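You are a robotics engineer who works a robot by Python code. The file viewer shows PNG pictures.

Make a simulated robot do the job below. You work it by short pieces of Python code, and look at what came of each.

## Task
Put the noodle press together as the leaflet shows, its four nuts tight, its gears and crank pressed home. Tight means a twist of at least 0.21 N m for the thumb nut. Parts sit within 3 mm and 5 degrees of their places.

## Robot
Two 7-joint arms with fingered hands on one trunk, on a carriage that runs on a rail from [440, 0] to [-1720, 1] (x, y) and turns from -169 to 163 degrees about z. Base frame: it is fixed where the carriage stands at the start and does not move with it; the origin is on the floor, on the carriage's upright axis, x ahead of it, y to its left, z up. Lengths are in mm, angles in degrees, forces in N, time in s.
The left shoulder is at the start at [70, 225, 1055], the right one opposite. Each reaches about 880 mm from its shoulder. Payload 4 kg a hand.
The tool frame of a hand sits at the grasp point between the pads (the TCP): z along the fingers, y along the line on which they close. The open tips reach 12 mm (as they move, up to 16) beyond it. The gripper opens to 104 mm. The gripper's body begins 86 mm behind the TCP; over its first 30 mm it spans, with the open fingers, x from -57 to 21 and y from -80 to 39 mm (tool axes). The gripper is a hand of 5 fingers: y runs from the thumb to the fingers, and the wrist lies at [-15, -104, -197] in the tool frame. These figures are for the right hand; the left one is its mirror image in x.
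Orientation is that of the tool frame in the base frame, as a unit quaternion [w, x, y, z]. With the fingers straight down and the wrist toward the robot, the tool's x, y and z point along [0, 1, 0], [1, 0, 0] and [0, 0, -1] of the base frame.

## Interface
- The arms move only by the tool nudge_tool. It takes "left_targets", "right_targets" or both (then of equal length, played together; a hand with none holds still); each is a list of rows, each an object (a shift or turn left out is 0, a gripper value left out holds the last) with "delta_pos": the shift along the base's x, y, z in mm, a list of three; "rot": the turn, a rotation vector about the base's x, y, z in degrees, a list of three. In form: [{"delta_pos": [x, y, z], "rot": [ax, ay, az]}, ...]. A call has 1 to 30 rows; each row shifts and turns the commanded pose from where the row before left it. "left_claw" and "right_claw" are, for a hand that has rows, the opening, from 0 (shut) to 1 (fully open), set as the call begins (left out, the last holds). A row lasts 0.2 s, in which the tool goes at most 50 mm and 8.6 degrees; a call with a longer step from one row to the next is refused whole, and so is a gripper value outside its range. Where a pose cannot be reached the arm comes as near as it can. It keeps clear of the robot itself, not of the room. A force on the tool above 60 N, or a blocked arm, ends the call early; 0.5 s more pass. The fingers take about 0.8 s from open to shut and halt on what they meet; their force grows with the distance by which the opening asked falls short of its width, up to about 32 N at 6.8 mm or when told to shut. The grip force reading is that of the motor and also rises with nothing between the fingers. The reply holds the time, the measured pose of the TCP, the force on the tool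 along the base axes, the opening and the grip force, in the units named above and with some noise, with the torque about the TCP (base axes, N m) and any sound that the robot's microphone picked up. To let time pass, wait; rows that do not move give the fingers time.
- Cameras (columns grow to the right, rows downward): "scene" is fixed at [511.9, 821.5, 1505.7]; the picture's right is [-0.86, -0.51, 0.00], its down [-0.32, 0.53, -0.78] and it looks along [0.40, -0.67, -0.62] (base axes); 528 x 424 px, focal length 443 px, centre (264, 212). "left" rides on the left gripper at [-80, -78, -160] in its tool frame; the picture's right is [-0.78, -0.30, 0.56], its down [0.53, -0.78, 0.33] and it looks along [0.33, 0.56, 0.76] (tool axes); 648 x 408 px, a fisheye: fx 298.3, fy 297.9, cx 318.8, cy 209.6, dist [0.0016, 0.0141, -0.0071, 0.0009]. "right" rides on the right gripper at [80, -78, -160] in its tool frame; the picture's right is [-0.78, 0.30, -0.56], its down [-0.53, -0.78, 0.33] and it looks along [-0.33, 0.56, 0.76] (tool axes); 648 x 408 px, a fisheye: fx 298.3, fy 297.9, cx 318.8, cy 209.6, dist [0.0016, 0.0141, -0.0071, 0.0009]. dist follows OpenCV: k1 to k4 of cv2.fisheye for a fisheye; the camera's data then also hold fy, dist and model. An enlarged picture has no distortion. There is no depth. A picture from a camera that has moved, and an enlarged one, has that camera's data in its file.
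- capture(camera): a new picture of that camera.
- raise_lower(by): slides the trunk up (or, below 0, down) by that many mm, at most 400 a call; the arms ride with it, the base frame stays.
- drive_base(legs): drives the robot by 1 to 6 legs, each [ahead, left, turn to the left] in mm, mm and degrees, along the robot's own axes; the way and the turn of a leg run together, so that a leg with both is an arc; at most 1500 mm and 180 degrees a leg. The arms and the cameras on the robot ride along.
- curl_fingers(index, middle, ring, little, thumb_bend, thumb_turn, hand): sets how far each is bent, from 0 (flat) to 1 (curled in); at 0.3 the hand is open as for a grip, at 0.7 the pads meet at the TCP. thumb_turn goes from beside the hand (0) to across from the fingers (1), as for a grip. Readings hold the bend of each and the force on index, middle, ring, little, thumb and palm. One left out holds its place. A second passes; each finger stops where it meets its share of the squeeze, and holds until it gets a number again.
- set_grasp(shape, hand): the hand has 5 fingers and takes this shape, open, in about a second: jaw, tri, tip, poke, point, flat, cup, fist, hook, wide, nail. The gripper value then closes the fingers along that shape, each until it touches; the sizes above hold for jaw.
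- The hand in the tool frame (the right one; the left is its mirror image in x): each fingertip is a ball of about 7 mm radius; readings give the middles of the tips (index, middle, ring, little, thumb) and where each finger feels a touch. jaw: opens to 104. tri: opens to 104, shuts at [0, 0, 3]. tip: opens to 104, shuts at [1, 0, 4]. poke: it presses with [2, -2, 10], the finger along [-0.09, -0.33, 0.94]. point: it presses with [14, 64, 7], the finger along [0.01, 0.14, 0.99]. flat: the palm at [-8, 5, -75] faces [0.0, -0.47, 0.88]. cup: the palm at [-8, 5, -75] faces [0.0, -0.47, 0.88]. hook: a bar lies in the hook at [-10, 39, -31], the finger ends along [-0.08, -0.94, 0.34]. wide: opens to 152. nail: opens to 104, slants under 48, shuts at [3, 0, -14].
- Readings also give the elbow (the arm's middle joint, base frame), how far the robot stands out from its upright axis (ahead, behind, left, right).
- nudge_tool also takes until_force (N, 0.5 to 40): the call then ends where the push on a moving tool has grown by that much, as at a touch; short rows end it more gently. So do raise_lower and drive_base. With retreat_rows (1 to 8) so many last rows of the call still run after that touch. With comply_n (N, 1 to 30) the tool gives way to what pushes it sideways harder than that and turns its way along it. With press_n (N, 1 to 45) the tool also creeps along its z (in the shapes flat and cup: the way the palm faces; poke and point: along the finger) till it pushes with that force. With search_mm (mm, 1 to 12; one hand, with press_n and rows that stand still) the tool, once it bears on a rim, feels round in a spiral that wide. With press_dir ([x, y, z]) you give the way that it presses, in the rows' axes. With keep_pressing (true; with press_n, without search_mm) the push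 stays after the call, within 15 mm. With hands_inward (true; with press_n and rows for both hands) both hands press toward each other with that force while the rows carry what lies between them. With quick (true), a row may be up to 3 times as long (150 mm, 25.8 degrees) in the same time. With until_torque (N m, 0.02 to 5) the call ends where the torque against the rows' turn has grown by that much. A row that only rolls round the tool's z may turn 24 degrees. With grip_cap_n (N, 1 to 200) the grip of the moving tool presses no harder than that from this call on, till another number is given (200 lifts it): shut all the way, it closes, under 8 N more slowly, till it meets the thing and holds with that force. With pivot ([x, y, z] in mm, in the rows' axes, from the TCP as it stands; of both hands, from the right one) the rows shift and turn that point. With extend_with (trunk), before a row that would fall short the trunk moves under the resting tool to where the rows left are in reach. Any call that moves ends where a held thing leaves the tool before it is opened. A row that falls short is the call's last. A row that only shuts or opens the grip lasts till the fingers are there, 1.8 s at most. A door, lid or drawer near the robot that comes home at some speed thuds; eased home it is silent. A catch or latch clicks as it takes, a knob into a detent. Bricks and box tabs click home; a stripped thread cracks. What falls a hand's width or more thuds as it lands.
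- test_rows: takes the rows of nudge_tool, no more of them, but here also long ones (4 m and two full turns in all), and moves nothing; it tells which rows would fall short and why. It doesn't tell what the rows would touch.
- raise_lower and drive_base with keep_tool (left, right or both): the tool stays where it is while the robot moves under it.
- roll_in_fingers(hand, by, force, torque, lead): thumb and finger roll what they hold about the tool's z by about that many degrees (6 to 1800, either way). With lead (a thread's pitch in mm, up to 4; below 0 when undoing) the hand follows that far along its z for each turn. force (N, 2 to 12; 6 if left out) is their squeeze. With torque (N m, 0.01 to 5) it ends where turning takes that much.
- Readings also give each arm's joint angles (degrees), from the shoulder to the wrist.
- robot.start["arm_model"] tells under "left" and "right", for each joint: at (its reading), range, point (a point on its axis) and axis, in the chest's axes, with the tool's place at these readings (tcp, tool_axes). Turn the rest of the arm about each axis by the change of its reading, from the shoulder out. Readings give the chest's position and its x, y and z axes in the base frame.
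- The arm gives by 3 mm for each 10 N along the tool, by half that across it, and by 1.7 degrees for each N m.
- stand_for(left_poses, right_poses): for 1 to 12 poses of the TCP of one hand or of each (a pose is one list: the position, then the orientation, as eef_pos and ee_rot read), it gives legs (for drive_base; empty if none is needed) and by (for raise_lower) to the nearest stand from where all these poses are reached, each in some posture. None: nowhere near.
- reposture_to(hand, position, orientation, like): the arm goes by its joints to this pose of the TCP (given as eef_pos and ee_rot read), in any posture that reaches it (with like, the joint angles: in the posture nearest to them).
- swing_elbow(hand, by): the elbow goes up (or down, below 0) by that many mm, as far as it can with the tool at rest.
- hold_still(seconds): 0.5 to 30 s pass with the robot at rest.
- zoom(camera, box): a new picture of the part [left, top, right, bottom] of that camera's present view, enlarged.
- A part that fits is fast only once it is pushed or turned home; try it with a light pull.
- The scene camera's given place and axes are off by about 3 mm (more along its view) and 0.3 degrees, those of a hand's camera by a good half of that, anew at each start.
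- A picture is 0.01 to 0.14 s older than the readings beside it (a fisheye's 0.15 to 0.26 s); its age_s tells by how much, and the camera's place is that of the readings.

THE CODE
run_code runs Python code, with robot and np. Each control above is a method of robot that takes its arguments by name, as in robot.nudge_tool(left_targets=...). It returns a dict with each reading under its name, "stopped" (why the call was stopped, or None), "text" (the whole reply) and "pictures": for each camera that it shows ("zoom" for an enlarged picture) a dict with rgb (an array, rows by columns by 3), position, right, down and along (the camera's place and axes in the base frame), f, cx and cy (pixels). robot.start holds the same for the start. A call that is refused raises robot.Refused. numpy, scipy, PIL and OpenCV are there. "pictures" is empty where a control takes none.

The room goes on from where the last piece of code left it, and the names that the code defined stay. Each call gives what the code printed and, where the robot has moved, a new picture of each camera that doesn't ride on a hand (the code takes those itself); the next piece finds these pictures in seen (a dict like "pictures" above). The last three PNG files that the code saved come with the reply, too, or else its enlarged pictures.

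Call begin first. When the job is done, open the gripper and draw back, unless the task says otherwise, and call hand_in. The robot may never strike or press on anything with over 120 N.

Request:
begin()

```text
The code runs in /workdir/runs/start0.
t: 0.0
left_eef_pos: [579.4, 242.0, 1053.0]
left_ee_rot: [0.0, 0.707, 0.707, 0.0]
left_wrist_force: [-0.3, 0.4, 0.4]
left_torque: [0.03, 0.0, 0.02]
left_finger_gap: 104.0
left_grasp_force: 0.0
left_shape: jaw
left_bend: [0.3, 0.3, 0.3, 0.3, 0.3, 0.97]
left_finger forces: [0.0, 0.0, 0.0, 0.0, 0.0, 0.0]
left_fingertips: [[-6.1, 58.0, 2.5], [11.0, 59.5, 3.8], [27.7, 59.9, -0.7], [42.8, 56.6, -19.3], [0.1, -59.0, 1.8]]
left_joint angles: [75.3, 35.1, -30.3, 101.1, 50.9, -115.2, 34.8]
left_elbow: [351.1, 410.1, 1000.1]
right_eef_pos: [578.5, -239.4, 1048.7]
right_ee_rot: [0.0, 0.707, 0.707, 0.0]
right_wrist_force: [0.6, 0.1, -0.2]
right_torque: [0.02, 0.02, -0.01]
right_finger_gap: 103.6
right_grasp_force: 0.1
right_shape: jaw
right_bend: [0.3, 0.3, 0.3, 0.3, 0.3, 0.97]
right_finger forces: [0.1, 0.0, 0.1, 0.0, 0.1, 0.1]
right_fingertips: [[5.8, 56.8, 2.2], [-11.1, 59.2, 3.8], [-28.0, 58.7, 0.6], [-42.8, 56.9, -18.6], [-0.4, -59.0, 1.5]]
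right_joint angles: [87.8, 46.5, -52.5, 101.7, -114.3, 101.2, -136.0]
right_elbow: [315.2, -461.5, 1060.2]
trunk travel left (down, up): [-550.0, 390.0]
robot x, y, heading: [-0.1, 1.4, 0.1]
stands out: [660.0, 1940.0, 492.0, 541.0]
chest position: [-0.7, -0.5, 1054.8]
chest axes: [[1.0, 0.0, 0.0], [0.0, 1.0, 0.0], [0.0, 0.0, 1.0]]
at 0 s; pictures: scene
```

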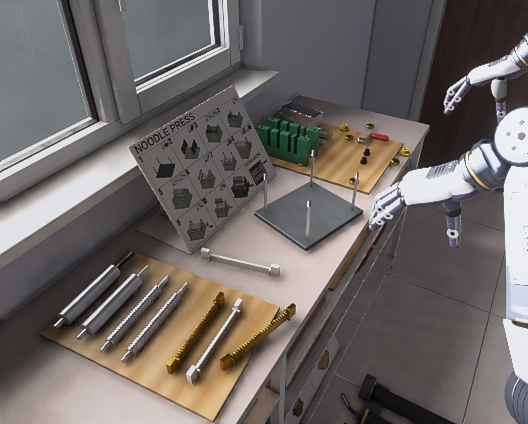

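```python
from PIL import Image
import json
def sv(p,name):
    Image.fromarray(np.asarray(p['rgb']).astype(np.uint8)).save(name)
print({k:(v if k not in('pictures','text') else None) for k,v in robot.start.items()})
r=robot.zoom(camera='scene',box=[120,80,290,260]); sv(r['pictures']['zoom'],'a.png'); print(r['text'])
r=robot.zoom(camera='scene',box=[250,85,430,215]); sv(r['pictures']['zoom'],'b.png')
r=robot.zoom(camera='scene',box=[30,230,320,424]); sv(r['pictures']['zoom'],'c.png')
print({k:v for k,v in r['pictures']['zoom'].items() if k!='rgb'}, r['pictures']['zoom']['rgb'].shape)
```

```text
{'stopped': None, 'text': None, 't': 0.0, 'left_eef_pos': [579.4, 242.0, 1053.0], 'left_ee_rot': [0.0, 0.707, 0.707, 0.0], 'left_wrist_force': [-0.3, 0.4, 0.4], 'left_torque': [0.03, 0.0, 0.02], 'left_finger_gap': 104.0, 'left_grasp_force': 0.0, 'left_shape': 'jaw', 'left_bend': [0.3, 0.3, 0.3, 0.3, 0.3, 0.97], 'left_finger forces': [0.0, 0.0, 0.0, 0.0, 0.0, 0.0], 'left_fingertips': [[-6.1, 58.0, 2.5], [11.0, 59.5, 3.8], [27.7, 59.9, -0.7], [42.8, 56.6, -19.3], [0.1, -59.0, 1.8]], 'left_joint angles': [75.3, 35.1, -30.3, 101.1, 50.9, -115.2, 34.8], 'left_elbow': [351.1, 410.1, 1000.1], 'right_eef_pos': [578.5, -239.4, 1048.7], 'right_ee_rot': [0.0, 0.707, 0.707, 0.0], 'right_wrist_force': [0.6, 0.1, -0.2], 'right_torque': [0.02, 0.02, -0.01], 'right_finger_gap': 103.6, 'right_grasp_force': 0.1, 'right_shape': 'jaw', 'right_bend': [0.3, 0.3, 0.3, 0.3, 0.3, 0.97], 'right_finger forces': [0.1, 0.0, 0.1, 0.0, 0.1, 0.1], 'right_fingertips': [[5.8, 56.8, 2.2], [-11.1, 59.2, 3.8], [-28.0, 58.7, 0.6], [-42.8, 56.9, -18.6], [-0.4, -59.0, 1.5]], 'right_joint angles': [87.8, 46.5, -52.5, 101.7, -114.3, 101.2, -136.0], 'right_elbow': [315.2, -461.5, 1060.2], 'trunk travel left (down, up)':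 [-550.0, 390.0], 'robot x, y, heading': [-0.1, 1.4, 0.1], 'stands out': [660.0, 1940.0, 492.0, 541.0], 'chest position': [-0.7, -0.5, 1054.8], 'chest axes': [[1.0, 0.0, 0.0], [0.0, 1.0, 0.0], [0.0, 0.0, 1.0]], 'pictures': None, 'arm_model': {'left': {'at': [75.33, 35.11, -30.33, 101.06, 50.92, -115.17, 34.76], 'range': [[-66.0, 170.0], [-23.0, 147.0], [-147.0, 147.0], [2.0, 144.0], [-164.0, 164.0], [-115.0, 115.0], [-172.0, 172.0]], 'point': [[70.0, 155.0, 0.0], [70.0, 225.0, 0.0], [150.7, 283.7, -21.1], [349.0, 412.3, -55.2], [401.2, 369.2, 24.2], [474.8, 256.9, 195.5], [507.9, 256.9, 151.6]], 'axis': [[0.0, -1.0, 0.0], [0.2533, 0.0, 0.9674], [-0.7914, -0.5752, 0.2072], [0.3524, -0.7061, -0.6142], [-0.3384, 0.5158, -0.7871], [-0.4552, -0.8218, -0.3428], [-0.6015, -0.0001, 0.7989]], 'slides': [False, False, False, False, False, False, False], 'tcp': [579.2, 241.9, -1.8], 'tool_axes': [[-0.0003, 1.0, -0.0001], [1.0, 0.0003, -0.0004], [-0.0004, -0.0001, -1.0]]}, 'right': {'at': [87.79, 46.5, -52.47, 101.7, -114.33, 101.2, -135.97], 'range': [[-66.0, 170.0], [-23.0, 147.0], [-147.0, 147.0], [2.0, 144.0], [-164.0, 164.0], [-115.0, 115.0], [-172.0, 172.0]], 'point': [[70.0, -155.0, 0.0], [70.0, -225.0, 0.0], [140.2, -299.0, -2.7], [315.8, -460.7, 2.7], [377.4, -402.9, 63.9], [474.6, -254.6, 190.1], [507.7, -254.6, 146.1]], 'axis': [[0.0, -1.0, 0.0], [-0.0386, 0.0, -0.9993], [0.6879, -0.7253, -0.0266], [-0.4109, -0.4194, 0.8095], [0.4464, 0.6816, 0.5798], [-0.555, 0.7191, -0.4181], [0.6018, 0.0001, -0.7986]], 'slides': [False, False, False, False, False, False, False], 'tcp': [579.0, -239.5, -7.2], 'tool_axes': [[0.0, 1.0, 0.0002], [1.0, 0.0, 0.0], [0.0, 0.0002, -1.0]]}}}
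2.36 times; it has an f, cx and cy of its own
{'position': array([ 511.9,  821.5, 1505.7]), 'right': array([-0.8599, -0.5105,  0.    ]), 'down': array([-0.3165,  0.5331, -0.7846]), 'along': array([ 0.4005, -0.6747, -0.62  ]), 'f': 806.3, 'cx': 426.0, 'cy': 38.0, 'age_s': 0.038} (424, 528, 3)
at 0 s; pictures: a.png, b.png, c.png
```

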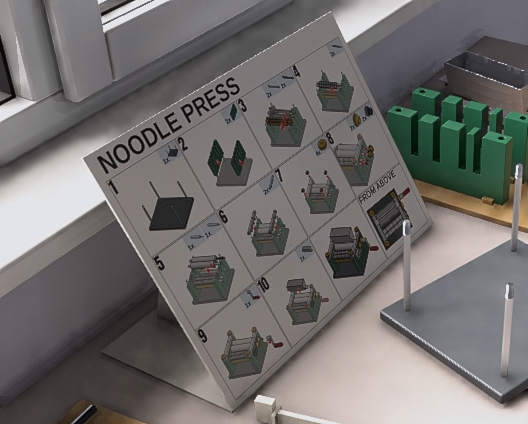

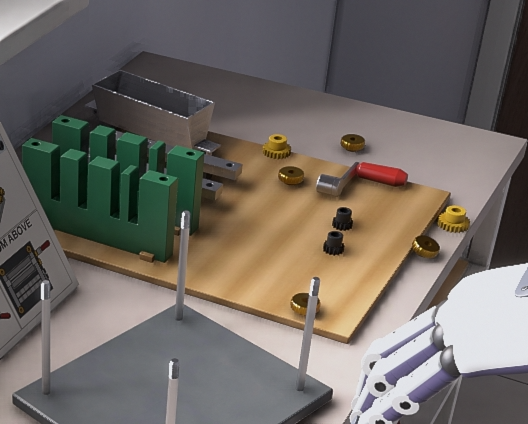

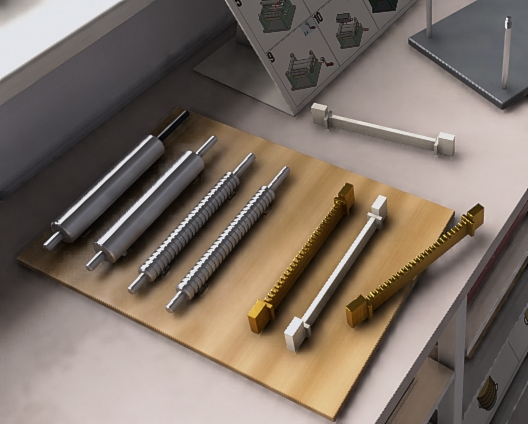

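```python
r=robot.capture(camera='left'); pl=r['pictures']['left']; sv(pl,'a.png'); print(r['text']); print({k:v for k,v in pl.items() if k!='rgb'})
r=robot.capture(camera='right'); pr=r['pictures']['right']; sv(pr,'b.png');print({k:v for k,v in pr.items() if k!='rgb'})
r=robot.zoom(camera='scene',box=[170,95,258,166]); sv(r['pictures']['zoom'],'c.png')
```

```text
taken
{'position': array([ 500.6,  162.4, 1211.7]), 'right': array([-0.295 , -0.7769, -0.5562]), 'down': array([-0.778 ,  0.5333, -0.3323]), 'along': array([ 0.5548,  0.3347, -0.7617]), 'f': 298.3, 'cx': 318.8, 'cy': 209.6, 'fy': 297.9, 'dist': array([ 0.0016,  0.0141, -0.0071,  0.0009]), 'model': 'fisheye', 'age_s': 0.207}
{'position': array([ 501.8, -159.8, 1207.9]), 'right': array([ 0.297 , -0.7756,  0.5571]), 'down': array([-0.7755, -0.5363, -0.3331]), 'along': array([ 0.5571, -0.333 , -0.7608]), 'f': 298.3, 'cx': 318.8, 'cy': 209.6, 'fy': 297.9, 'dist': array([ 0.0016,  0.0141, -0.0071,  0.0009]), 'model': 'fisheye', 'age_s': 0.17}
at 0 s; pictures: a.png, b.png, c.png
```

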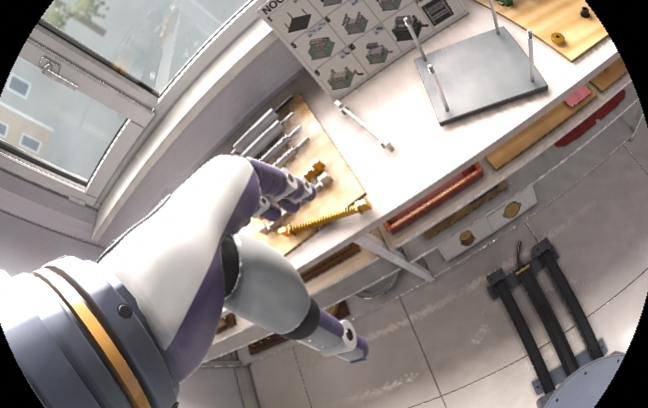

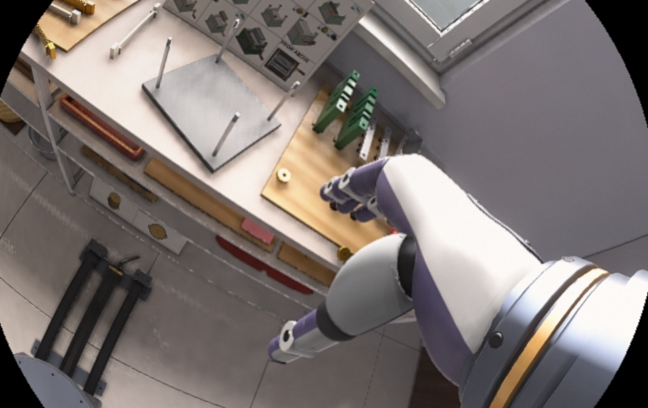

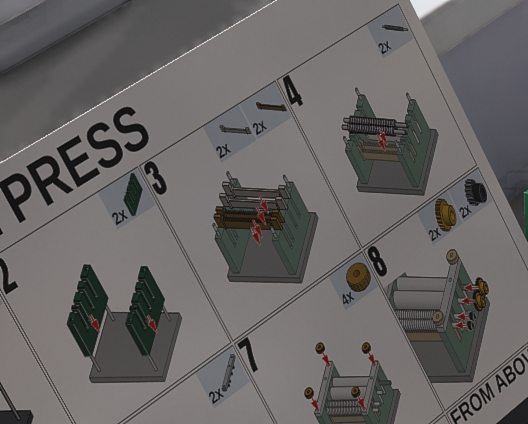

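```python
import cv2
from scipy.spatial.transform import Rotation as Rot
def ray(p,u,v):
    if p.get('model')=='fisheye':
        K=np.array([[p['f'],0,p['cx']],[0,p.get('fy',p['f']),p['cy']],[0,0,1]])
        x=(u-p['cx'])/p['f']; y=(v-p['cy'])/p.get('fy',p['f'])
        td=np.hypot(x,y); th=td; k=p['dist']
        for _ in range(20):
            th=td/(1+k[0]*th**2+k[1]*th**4+k[2]*th**6+k[3]*th**8)
        s=np.sin(th)/td if td>1e-9 else 1
        d=x*s*np.array(p['right'])+y*s*np.array(p['down'])+np.cos(th)*np.array(p['along'])
    else:
        d=(u-p['cx'])/p['f']*np.array(p['right'])+(v-p['cy'])/p.get('fy',p['f'])*np.array(p['down'])+np.array(p['along'])
    return np.array(p['position'],float),d/np.linalg.norm(d)
def proj(p,X):
    X=np.asarray(X,float); d=X-np.array(p['position'])
    x=d@np.array(p['right']);y=d@np.array(p['down']);z=d@np.array(p['along'])
    if p.get('model')=='fisheye':
        r=np.hypot(x,y); th=np.arctan2(r,z);k=p['dist']
        td=th*(1+k[0]*th**2+k[1]*th**4+k[2]*th**6+k[3]*th**8)
        s=td/np.maximum(r,1e-9)
        return np.stack([p['cx']+p['f']*x*s,p['cy']+p.get('fy',p['f'])*y*s],-1)
    return np.stack([p['cx']+p['f']*x/z,p['cy']+p.get('fy',p['f'])*y/z],-1)
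def tri(*obs):
    A=np.zeros((3,3));b=np.zeros(3);rs=[]
    for p,u,v in obs:
        o,d=ray(p,u,v);M=np.eye(3)-np.outer(d,d);A+=M;b+=M@o;rs.append((o,M))
    X=np.linalg.solve(A,b)
    return X.round(1),[round(float(np.linalg.norm(M@(X-o))),1) for o,M in rs]
def onz(p,u,v,z):
    o,d=ray(p,u,v);return (o+d*(z-o[2])/d[2]).round(1)
S=robot.capture(camera='scene')['pictures']['scene']
print('post near-left top',tri((S,308,201),(pl,430,66),(pr,169,40)))
print('base corner nearleft',tri((S,306,245),(pl,441,123),(pr,142,85)))
print('base corner nearright',tri((S,363,209),(pl,548,86),(pr,213,168)))
print('nut',tri((S,354,180),(pl,558,38),(pr,284,175)))
print('leaf bl',tri((S,193,253),(pl,333,104)))
print('leaf br',tri((S,277,177),(pl,468,15),(pr,296,92)))
for i,b in enumerate([[130,130,218,201],[150,175,238,246],[195,140,283,211]]):
    r=robot.zoom(camera='scene',box=b); sv(r['pictures']['zoom'],'abc'[i]+'.png')
```

```text
post near-left top (array([853.3,  43. , 874.3]), [1.7, 1.5, 0.4])
base corner nearleft (array([837.8,  68.5, 756.2]), [1.4, 2.2, 1.3])
base corner nearright (array([ 770.5, -141.8,  759.3]), [2.9, 1.7, 4.1])
nut (array([ 844. , -258.8,  762.1]), [3.6, 2.1, 4.2])
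leaf bl (array([1066. ,  230.5,  754.6]), [1.8, 1.8])
leaf br (array([1069.8, -186.1,  747.4]), [11.8, 4.3, 15.3])
at 0 s; pictures: a.png, b.png, c.png
```

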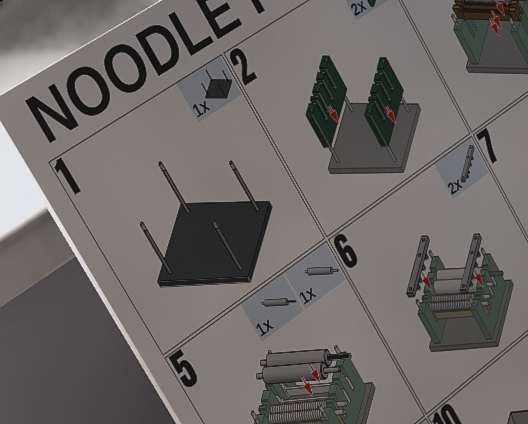

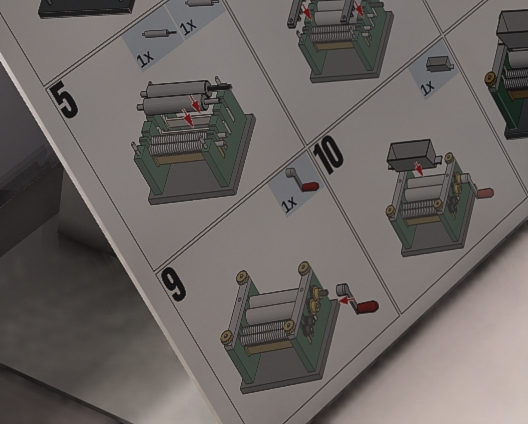

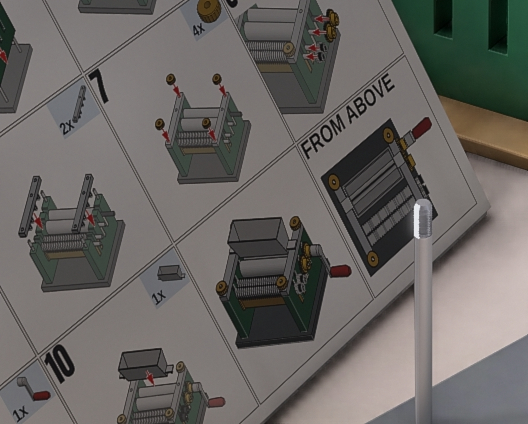

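```python
r=robot.drive_base(legs=[[250,0,0]]); print(r['text'])
r=robot.capture(camera='left'); pl2=r['pictures']['left']; sv(pl2,'a.png')
r=robot.capture(camera='right'); pr2=r['pictures']['right']; sv(pr2,'b.png')
```

```text
t: 2.2
left_eef_pos: [830.5, 240.9, 1052.4]
left_ee_rot: [0.0, 0.707, 0.707, 0.0]
left_wrist_force: [0.0, -0.5, 0.2]
left_torque: [0.0, -0.02, -0.01]
left_finger_gap: 104.0
left_grasp_force: 0.0
left_shape: jaw
left_bend: [0.3, 0.3, 0.3, 0.3, 0.3, 0.97]
left_finger forces: [0.0, 0.0, 0.0, 0.0, 0.0, 0.1]
left_fingertips: [[-6.1, 58.0, 2.5], [11.0, 59.5, 3.8], [27.7, 59.9, -0.7], [42.8, 56.6, -19.3], [0.1, -59.0, 1.8]]
left_joint angles: [75.3, 35.1, -30.3, 101.1, 50.9, -115.2, 34.8]
left_elbow: [601.8, 410.3, 1002.8]
right_eef_pos: [829.6, -239.2, 1047.2]
right_ee_rot: [0.0, 0.707, 0.707, 0.0]
right_wrist_force: [-0.2, 0.3, 0.7]
right_torque: [-0.02, 0.0, 0.02]
right_finger_gap: 103.6
right_grasp_force: 0.0
right_shape: jaw
right_bend: [0.3, 0.3, 0.3, 0.3, 0.3, 0.97]
right_finger forces: [0.0, 0.0, 0.0, 0.0, 0.1, 0.0]
right_fingertips: [[5.8, 56.8, 2.2], [-11.1, 59.2, 3.8], [-28.0, 58.7, 0.6], [-42.8, 56.9, -18.6], [-0.4, -59.0, 1.5]]
right_joint angles: [87.8, 46.5, -52.5, 101.7, -114.3, 101.2, -136.0]
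right_elbow: [566.6, -461.3, 1058.3]
trunk travel left (down, up): [-550.0, 390.0]
robot x, y, heading: [252.0, 1.5, 0.1]
stands out: [656.0, 2191.0, 492.0, 541.0]
chest position: [252.5, -0.0, 1055.4]
chest axes: [[1.0, 0.0, -0.0009], [0.0, 1.0, 0.0], [0.0009, 0.0, 1.0]]
at 2 s; pictures: scene, a.png, b.png
```

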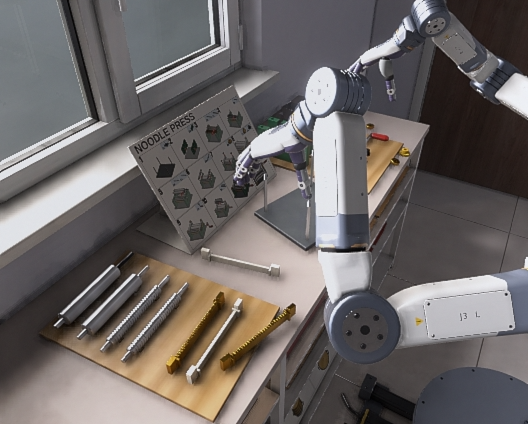

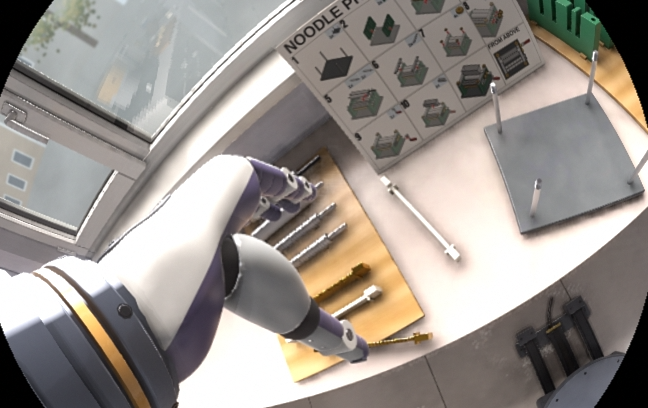

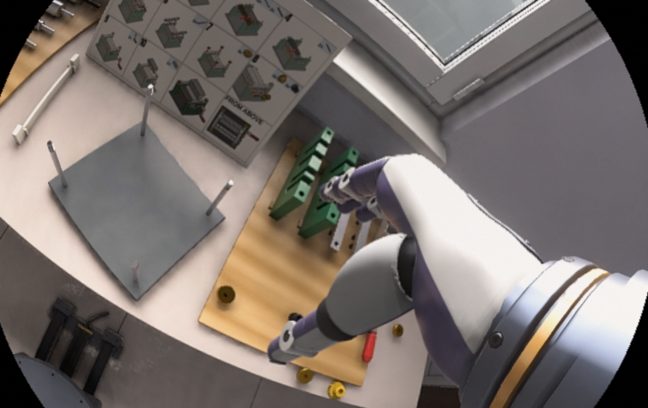

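```python
TL=tri((S,128,147),(pl2,276,45));TR=tri((S,232,85),(pr2,351,37));BL=tri((S,193,253),(pl2,379,173),(pr2,86,55));BR=tri((pl2,542,64),(pr2,247,167))
print(TL,TR,BL,BR)
def rect(p,O,U,V,w,h,s):
    # O: top-left point, U,V unit axes, w,h mm, s px/mm
    xs=(np.arange(int(w*s))+.5)/s; ys=(np.arange(int(h*s))+.5)/s
    P=np.asarray(O)[None,None]+xs[None,:,None]*np.asarray(U)+ys[:,None,None]*np.asarray(V)
    uv=proj(p,P).astype(np.float32)
    return cv2.remap(np.asarray(p['rgb']).astype(np.uint8),uv[...,0],uv[...,1],cv2.INTER_CUBIC),uv
def zoom_at(cam,X,half,p=None):
    # zoom around world point X; half = half width px of box
    if p is None: p=robot.capture(camera=cam)['pictures'][cam]
    u,v=proj(p,X); H,W=p['rgb'].shape[:2]; hh=half*H/W
    l=int(round(np.clip(u-half,0,W-2*half)));t=int(round(np.clip(v-hh,0,H-2*hh)))
    r=robot.zoom(camera=cam,box=[l,t,int(l+2*half),int(round(t+2*hh))])
    return r['pictures']['zoom']
LO=TL[0];LU=(TR[0]-TL[0]+BR[0]-BL[0])/2;LV=(BL[0]-TL[0]+BR[0]-TR[0])/2
LW=np.linalg.norm(LU);LH=np.linalg.norm(LV);LU/=LW;LV/=LH;print(LW,LH,LU,LV)
z=zoom_at('right',LO+LU*LW*.86+LV*LH*.83,54,pr2);print({k:v for k,v in z.items() if k!='rgb'},z['rgb'].shape)
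sv(z,'a.png')
im,_=rect(z,LO+LU*LW*.72+LV*LH*.66,LU,LV,LW*.28,LH*.34,8);Image.fromarray(im).save('b.png')
```

```text
(array([1228.9,  220.7, 1001.6]), [4.2, 4.2]) (array([1222.5, -192.9, 1001.6]), [2.7, 2.7]) (array([1079.1,  221.6,  742.7]), [5.3, 4.8, 1.4]) (array([1090.9, -196. ,  725.1]), [0.1, 0.1])
415.7019244603037 302.4251808299038 [ 0.00649504 -0.99975481 -0.02116901] [-0.46523904 -0.00363726 -0.88517761]
{'position': array([ 752.4, -160.2, 1207.8]), 'right': array([ 0.2968, -0.7763,  0.5562]), 'down': array([-0.7769, -0.535 , -0.3321]), 'along': array([ 0.5554, -0.3335, -0.7618]), 'f': 1536.4, 'cx': 792.7, 'cy': 774.8, 'age_s': 0.167} (648, 648, 3)
at 2 s; pictures: a.png, b.png
```

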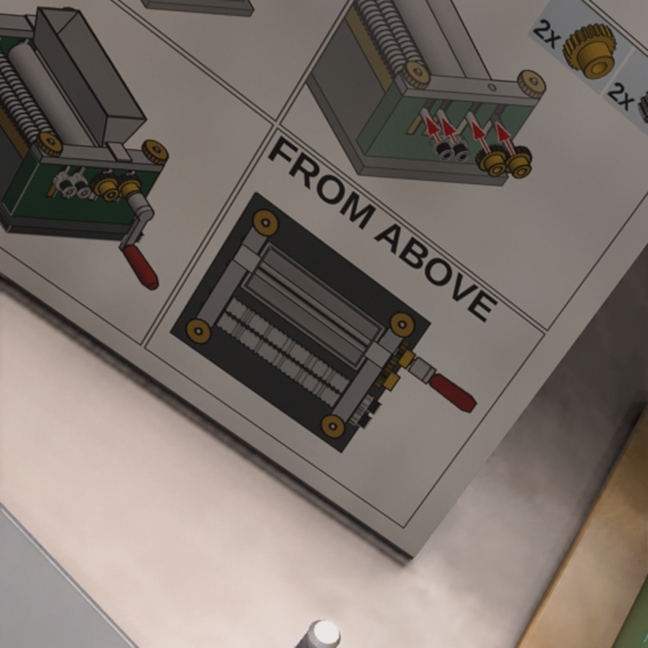

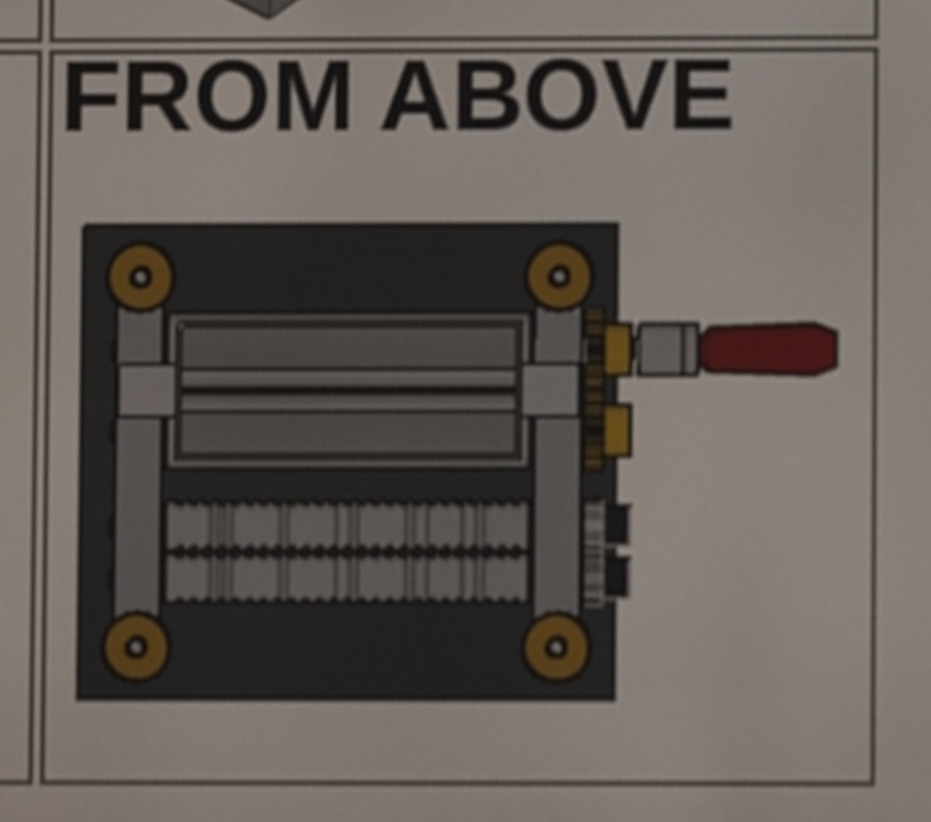

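```python
def zoom_at(cam,X,half,p=None):
    if p is None: p=robot.capture(camera=cam)['pictures'][cam]
    u,v=proj(p,X); H,W=p['rgb'].shape[:2]; hh=half*H/W if cam=='scene' else half
    l=int(round(np.clip(u-half,0,W-2*half)));t=int(round(np.clip(v-hh,0,H-2*hh)))
    r=robot.zoom(camera=cam,box=[l,t,int(l+2*half),int(round(t+2*hh))])
    return r['pictures']['zoom']
def bright(im,g=None):
    im=im.astype(float); m=np.percentile(im,97); return (255*np.clip(im/m,0,1)**0.8).astype(np.uint8)
def panel(cam,c,rw,p=None,s=7,half=50):
    x0=LW*(.02+.24*c); y0=LH*(.11+.29*rw)
    z=zoom_at(cam,LO+LU*(x0+LW*.12)+LV*(y0+LH*.145),half,p)
    im,_=rect(z,LO+LU*(x0-3)+LV*(y0-3),LU,LV,LW*.24+6,LH*.29+8,s)
    return bright(im)
Image.fromarray(np.hstack([panel('right',2,0,pr2),panel('right',3,0,pr2)])).save('a.png')
Image.fromarray(np.hstack([panel('left',0,1,pl2),panel('left',1,1,pl2)])).save('b.png')
Image.fromarray(np.hstack([panel('right',2,1,pr2),panel('right',3,1,pr2)])).save('c.png')
```

```text
at 2 s; pictures: a.png, b.png, c.png
```

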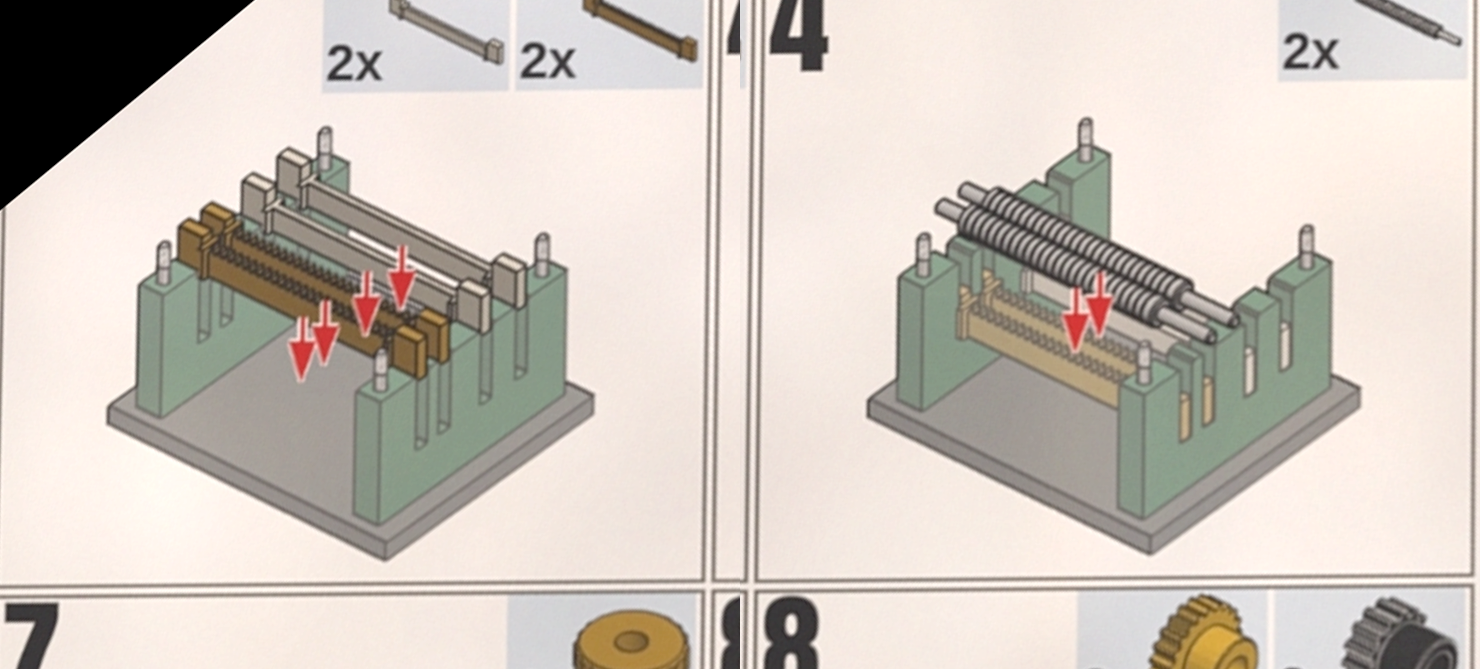

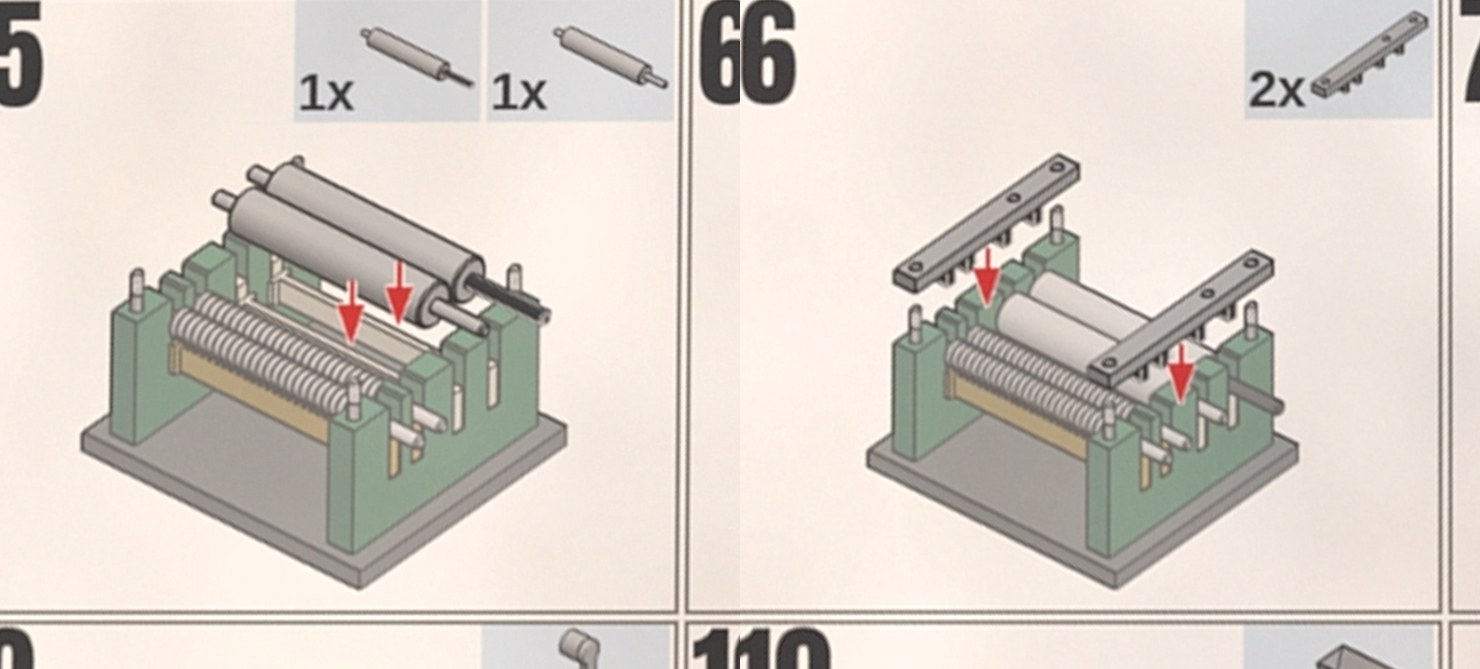

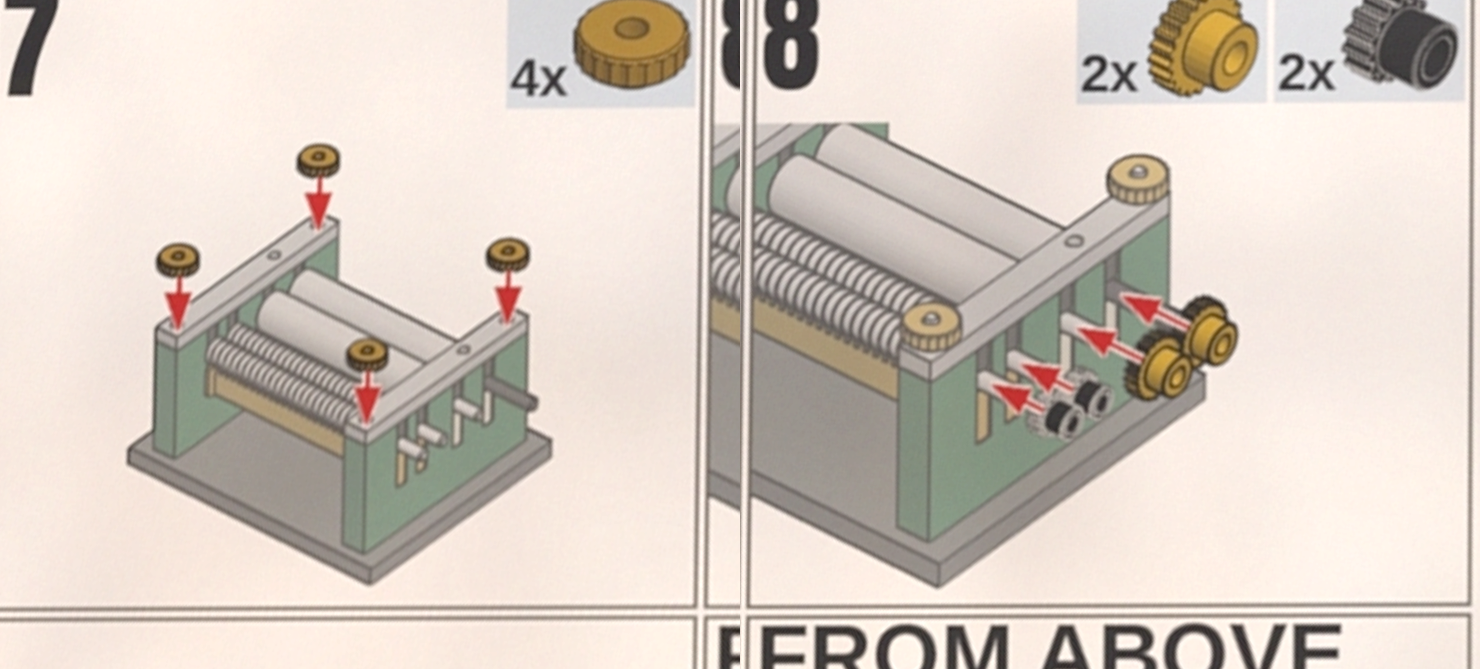

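```python
Image.fromarray(np.hstack([panel('left',0,0,pl2),panel('left',1,0,pl2)])).save('a.png')
Image.fromarray(np.hstack([panel('left',0,2,pl2),panel('left',1,2,pl2)])).save('b.png')
Image.fromarray(np.hstack([panel('right',2,2,pr2),panel('left',2,2,pl2)])).save('c.png')
```

```text
at 2 s; pictures: a.png, b.png, c.png
```

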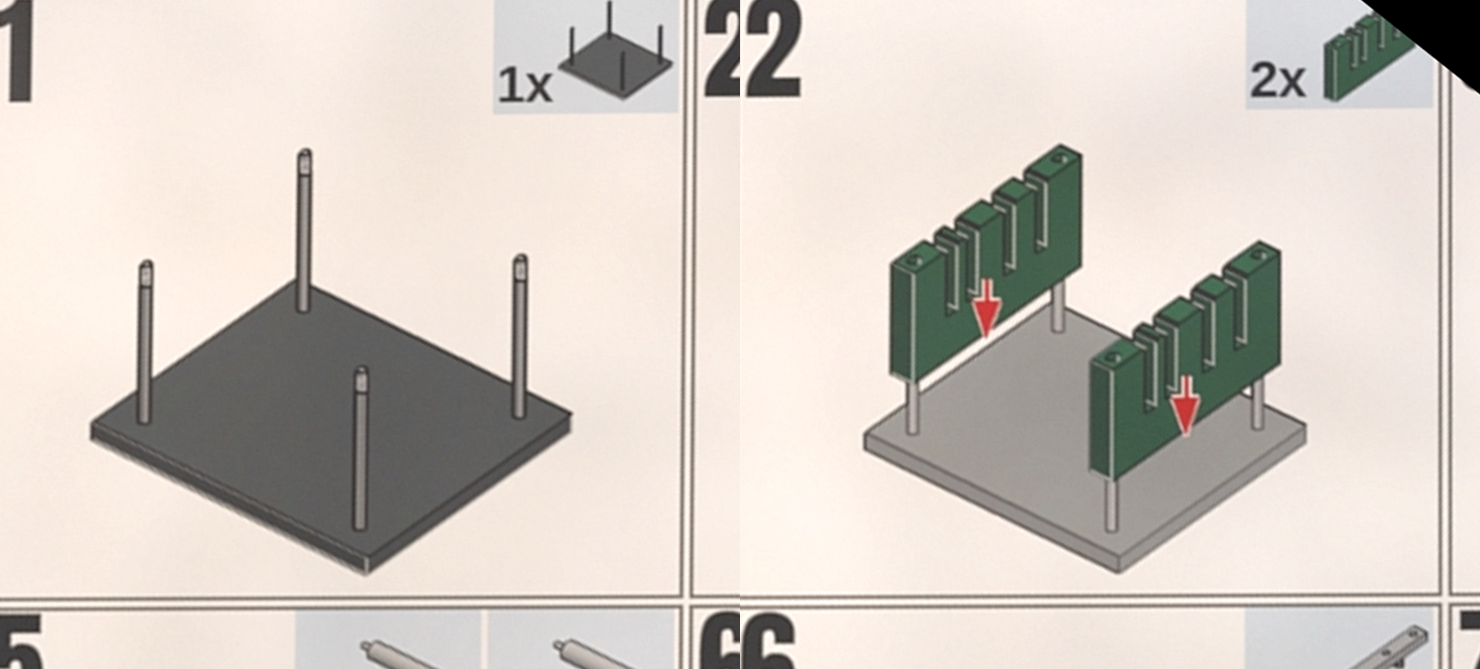

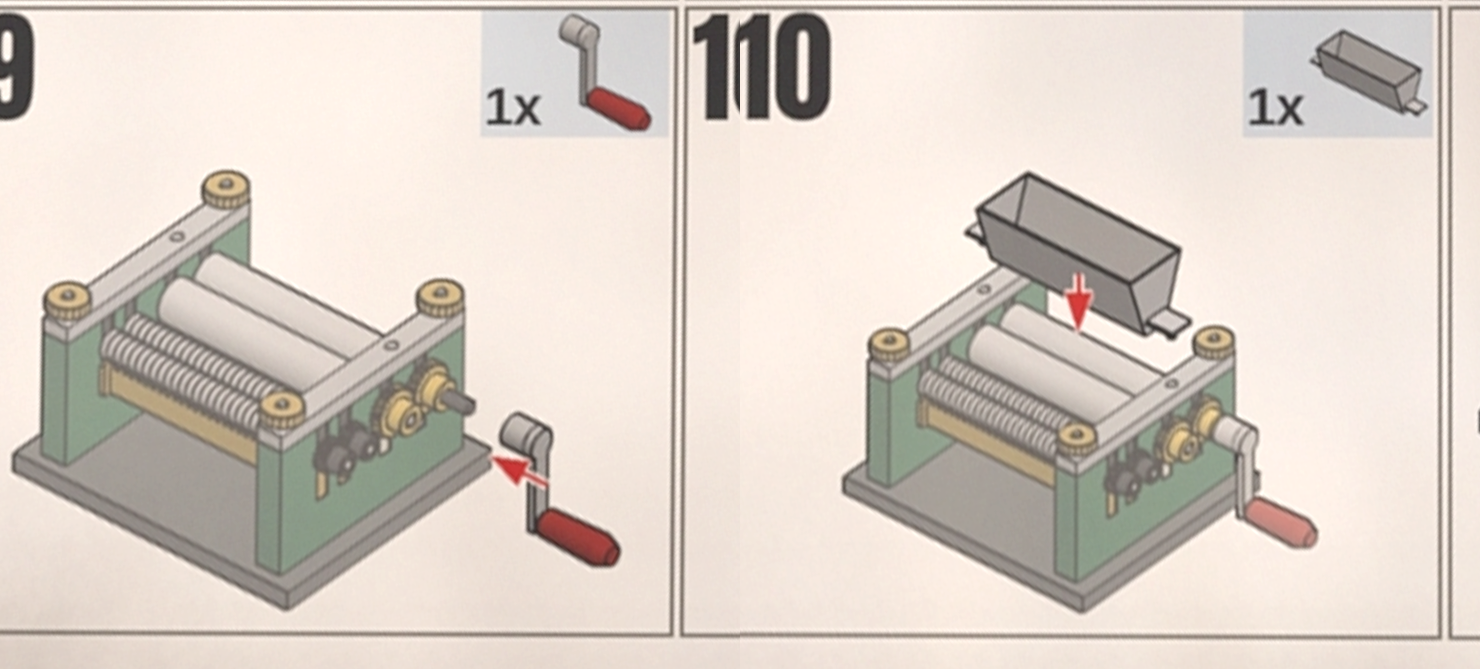

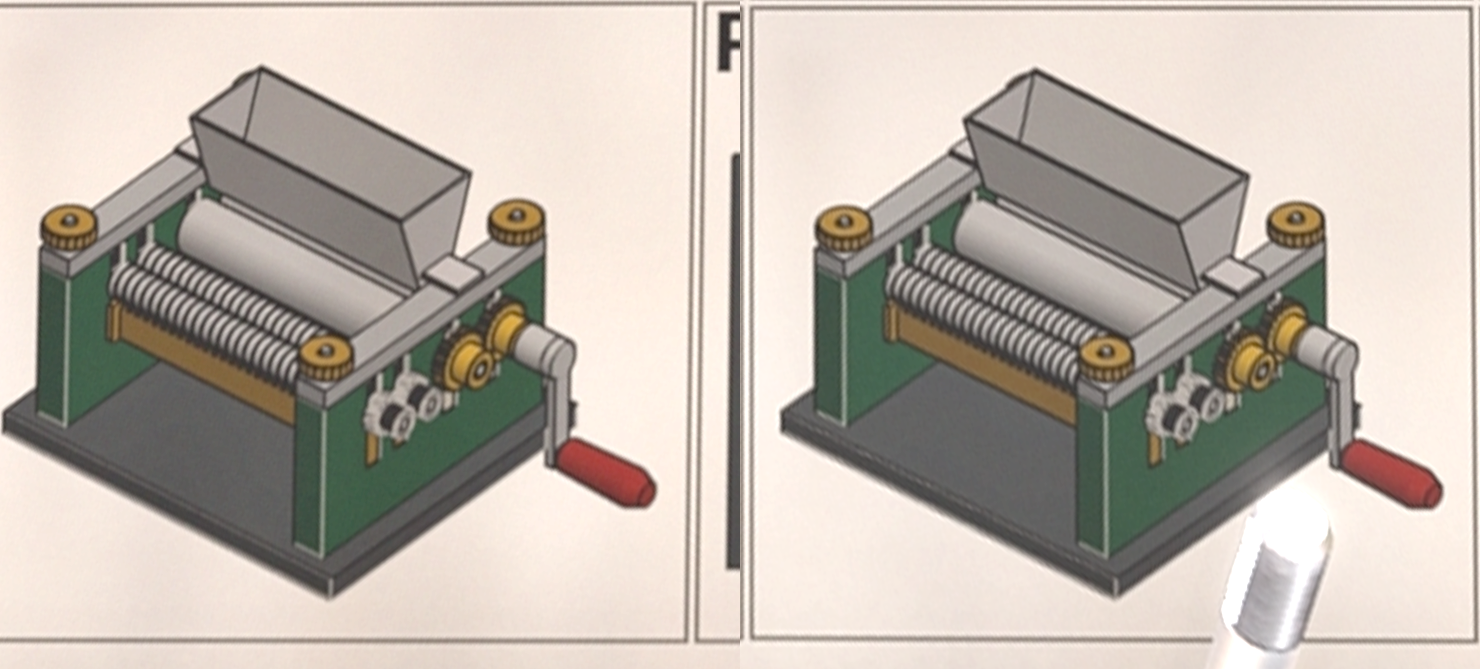

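```python
np.set_printoptions(suppress=True,precision=2,linewidth=160)
st={}
def upd(r):
    st.update({k:v for k,v in r.items() if k not in('pictures',)}); return r
upd(robot.hold_still(seconds=0.5))
def P(h): return np.array(st[h+'_eef_pos'],float)
def RR(h):
    w,x,y,z=st[h+'_ee_rot']; return Rot.from_quat([x,y,z,w]).as_matrix()
def quat(R):
    x,y,z,w=Rot.from_matrix(R).as_quat(); return [float(w),float(x),float(y),float(z)]
R0=np.array([[0,1,0],[1,0,0],[0,0,-1.]]).T
def Rz(a): return Rot.from_euler('z',a,degrees=True).as_matrix()
def Rax(ax,a):
    ax=np.asarray(ax,float); return Rot.from_rotvec(ax/np.linalg.norm(ax)*np.radians(a)).as_matrix()
def down(yaw): return Rz(yaw)@R0   # yaw = heading of the tool's y (thumb->fingers)
def rvec(R): return np.degrees(Rot.from_matrix(R).as_rotvec())
def show(h):
    R=RR(h)
    print(h,'t',st['t'],'pos',P(h),'y',R[:,1].round(3),'z',R[:,2].round(3),'F',st[h+'_wrist_force'],'T',st[h+'_torque'],'gap',st[h+'_finger_gap'],'grip',st[h+'_grasp_force'],'ff',st[h+'_finger forces'],'stop',st.get('stopped'))
def rows_for(d,rv,step=40,rstep=7,n=None):
    if n is None: n=int(max(1,np.ceil(np.linalg.norm(d)/step),np.ceil(np.linalg.norm(rv)/rstep)))
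    return [{'delta_pos':[float(x) for x in np.asarray(d)/n],'rot':[float(x) for x in np.asarray(rv)/n]} for _ in range(n)]
KNOWN=('t:','left_','right_','trunk travel','robot x','stands out','chest ')
def extra(r):
    ls=[l for l in r['text'].split('\n') if l.strip() and not l.startswith(KNOWN)]
    if ls: print('  >>',' | '.join(ls))
def nudge(h,rows,claw=None,**kw):
    a={h+'_targets':rows}
    if claw is not None: a[h+'_claw']=float(claw)
    r=upd(robot.nudge_tool(**a,**kw)); extra(r); return r
def rel(h,d=(0,0,0),rv=(0,0,0),claw=None,step=40,rstep=7,n=None,still=0,**kw):
    rows=rows_for(np.array(d,float),np.array(rv,float),step,rstep,n)+[{'delta_pos':[0,0,0]}]*still
    while rows:
        r=nudge(h,rows[:30],claw,**kw); rows=rows[30:]
        if r['stopped']: break
    return r
def mv(h,pos=None,R=None,claw=None,step=40,rstep=7,**kw):
    d=np.zeros(3) if pos is None else np.asarray(pos,float)-P(h)
    rv=np.zeros(3) if R is None else rvec(R@RR(h).T)
    return rel(h,d,rv,claw,step,rstep,**kw)
def test(h,pos=None,R=None):
    d=np.zeros(3) if pos is None else np.asarray(pos,float)-P(h)
    rv=np.zeros(3) if R is None else rvec(R@RR(h).T)
    r=robot.test_rows(**{h+'_targets':rows_for(d,rv,n=10)}); print(r['text']); return r
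def cap(cam): 
    r=robot.capture(camera=cam); return r['pictures'][cam]
test('right',[1000,-440,1000],down(0))
r=mv('right',[1000,-440,1000],down(0)); show('right'); print(r['text'])
p=cap('right'); sv(p,'a.png')
```

```text
right hand would fall short: row 9, 10 (row 9: joint 7 at its end (1 is at the shoulder); short by 4.0 mm and 0.0 degrees; another posture of the arm reaches the last pose; with extend_with the robot looks for a place from which the rows are in reach)
right fingertips at the last pose, as now bent (base frame): [[1059.0, -434.0, 997.0], [1060.0, -451.0, 996.0], [1060.0, -468.0, 1000.0], [1058.0, -484.0, 1019.0], [942.0, -441.0, 998.0]]
  >> right hand out of reach, approached as far as the arm can: row 7 (row 7: joint 7 at its end (1 is at the shoulder); short by 29.0 mm and 0.0 degrees) | right joints allow a turn about the tool's z of: [80.0, 0.0]
right t 5.4 pos [ 981.7 -418.4 1005. ] y [ 1. -0.  0.] z [ 0.  0. -1.] F [-0.2, -0.6, -0.5] T [-0.01, 0.01, -0.04] gap 103.7 grip 0.0 ff [0.0, 0.1, 0.1, 0.0, 0.0, 0.0] stop None
t: 5.4
left_eef_pos: [830.1, 240.7, 1052.9]
left_ee_rot: [0.0, 0.707, 0.707, 0.0]
left_wrist_force: [-0.3, 0.1, -0.4]
left_torque: [-0.02, -0.01, 0.02]
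left_finger_gap: 104.0
left_grasp_force: 0.1
left_shape: jaw
left_bend: [0.3, 0.3, 0.3, 0.3, 0.3, 0.97]
left_finger forces: [0.0, 0.0, 0.1, 0.0, 0.0, 0.1]
left_fingertips: [[-6.1, 58.0, 2.5], [11.0, 59.5, 3.8], [27.7, 59.9, -0.7], [42.8, 56.6, -19.3], [0.1, -59.0, 1.8]]
left_joint angles: [75.1, 35.2, -30.3, 101.2, 50.9, -115.1, 34.8]
left_elbow: [598.9, 413.3, 1001.5]
right_eef_pos: [981.7, -418.4, 1005.0]
right_ee_rot: [0.0, 0.707, 0.707, 0.001]
right_wrist_force: [-0.2, -0.6, -0.5]
right_torque: [-0.01, 0.01, -0.04]
right_finger_gap: 103.7
right_grasp_force: 0.0
right_shape: jaw
right_bend: [0.3, 0.3, 0.3, 0.3, 0.3, 0.97]
right_finger forces: [0.0, 0.1, 0.1, 0.0, 0.0, 0.0]
right_fingertips: [[5.8, 56.8, 2.2], [-11.1, 59.2, 3.8], [-28.0, 58.7, 0.6], [-42.8, 56.9, -18.6], [-0.4, -59.0, 1.5]]
right_joint angles: [106.4, 44.9, -94.0, 51.6, -89.9, 66.3, -172.8]
right_elbow: [565.3, -449.3, 1125.9]
right hand out of reach, approached as far as the arm can: row 7 (row 7: joint 7 at its end (1 is at the shoulder); short by 29.0 mm and 0.0 degrees)
right joints allow a turn about the tool's z of: [80.0, 0.0]
trunk travel left (down, up): [-550.0, 390.0]
robot x, y, heading: [252.3, 1.5, 0.1]
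stands out: [807.0, 2191.0, 492.0, 517.0]
chest position: [251.0, 0.2, 1056.2]
chest axes: [[1.0, 0.0, -0.0001], [0.0, 1.0, 0.0002], [0.0001, -0.0002, 1.0]]
at 5 s; pictures: scene, a.png
```

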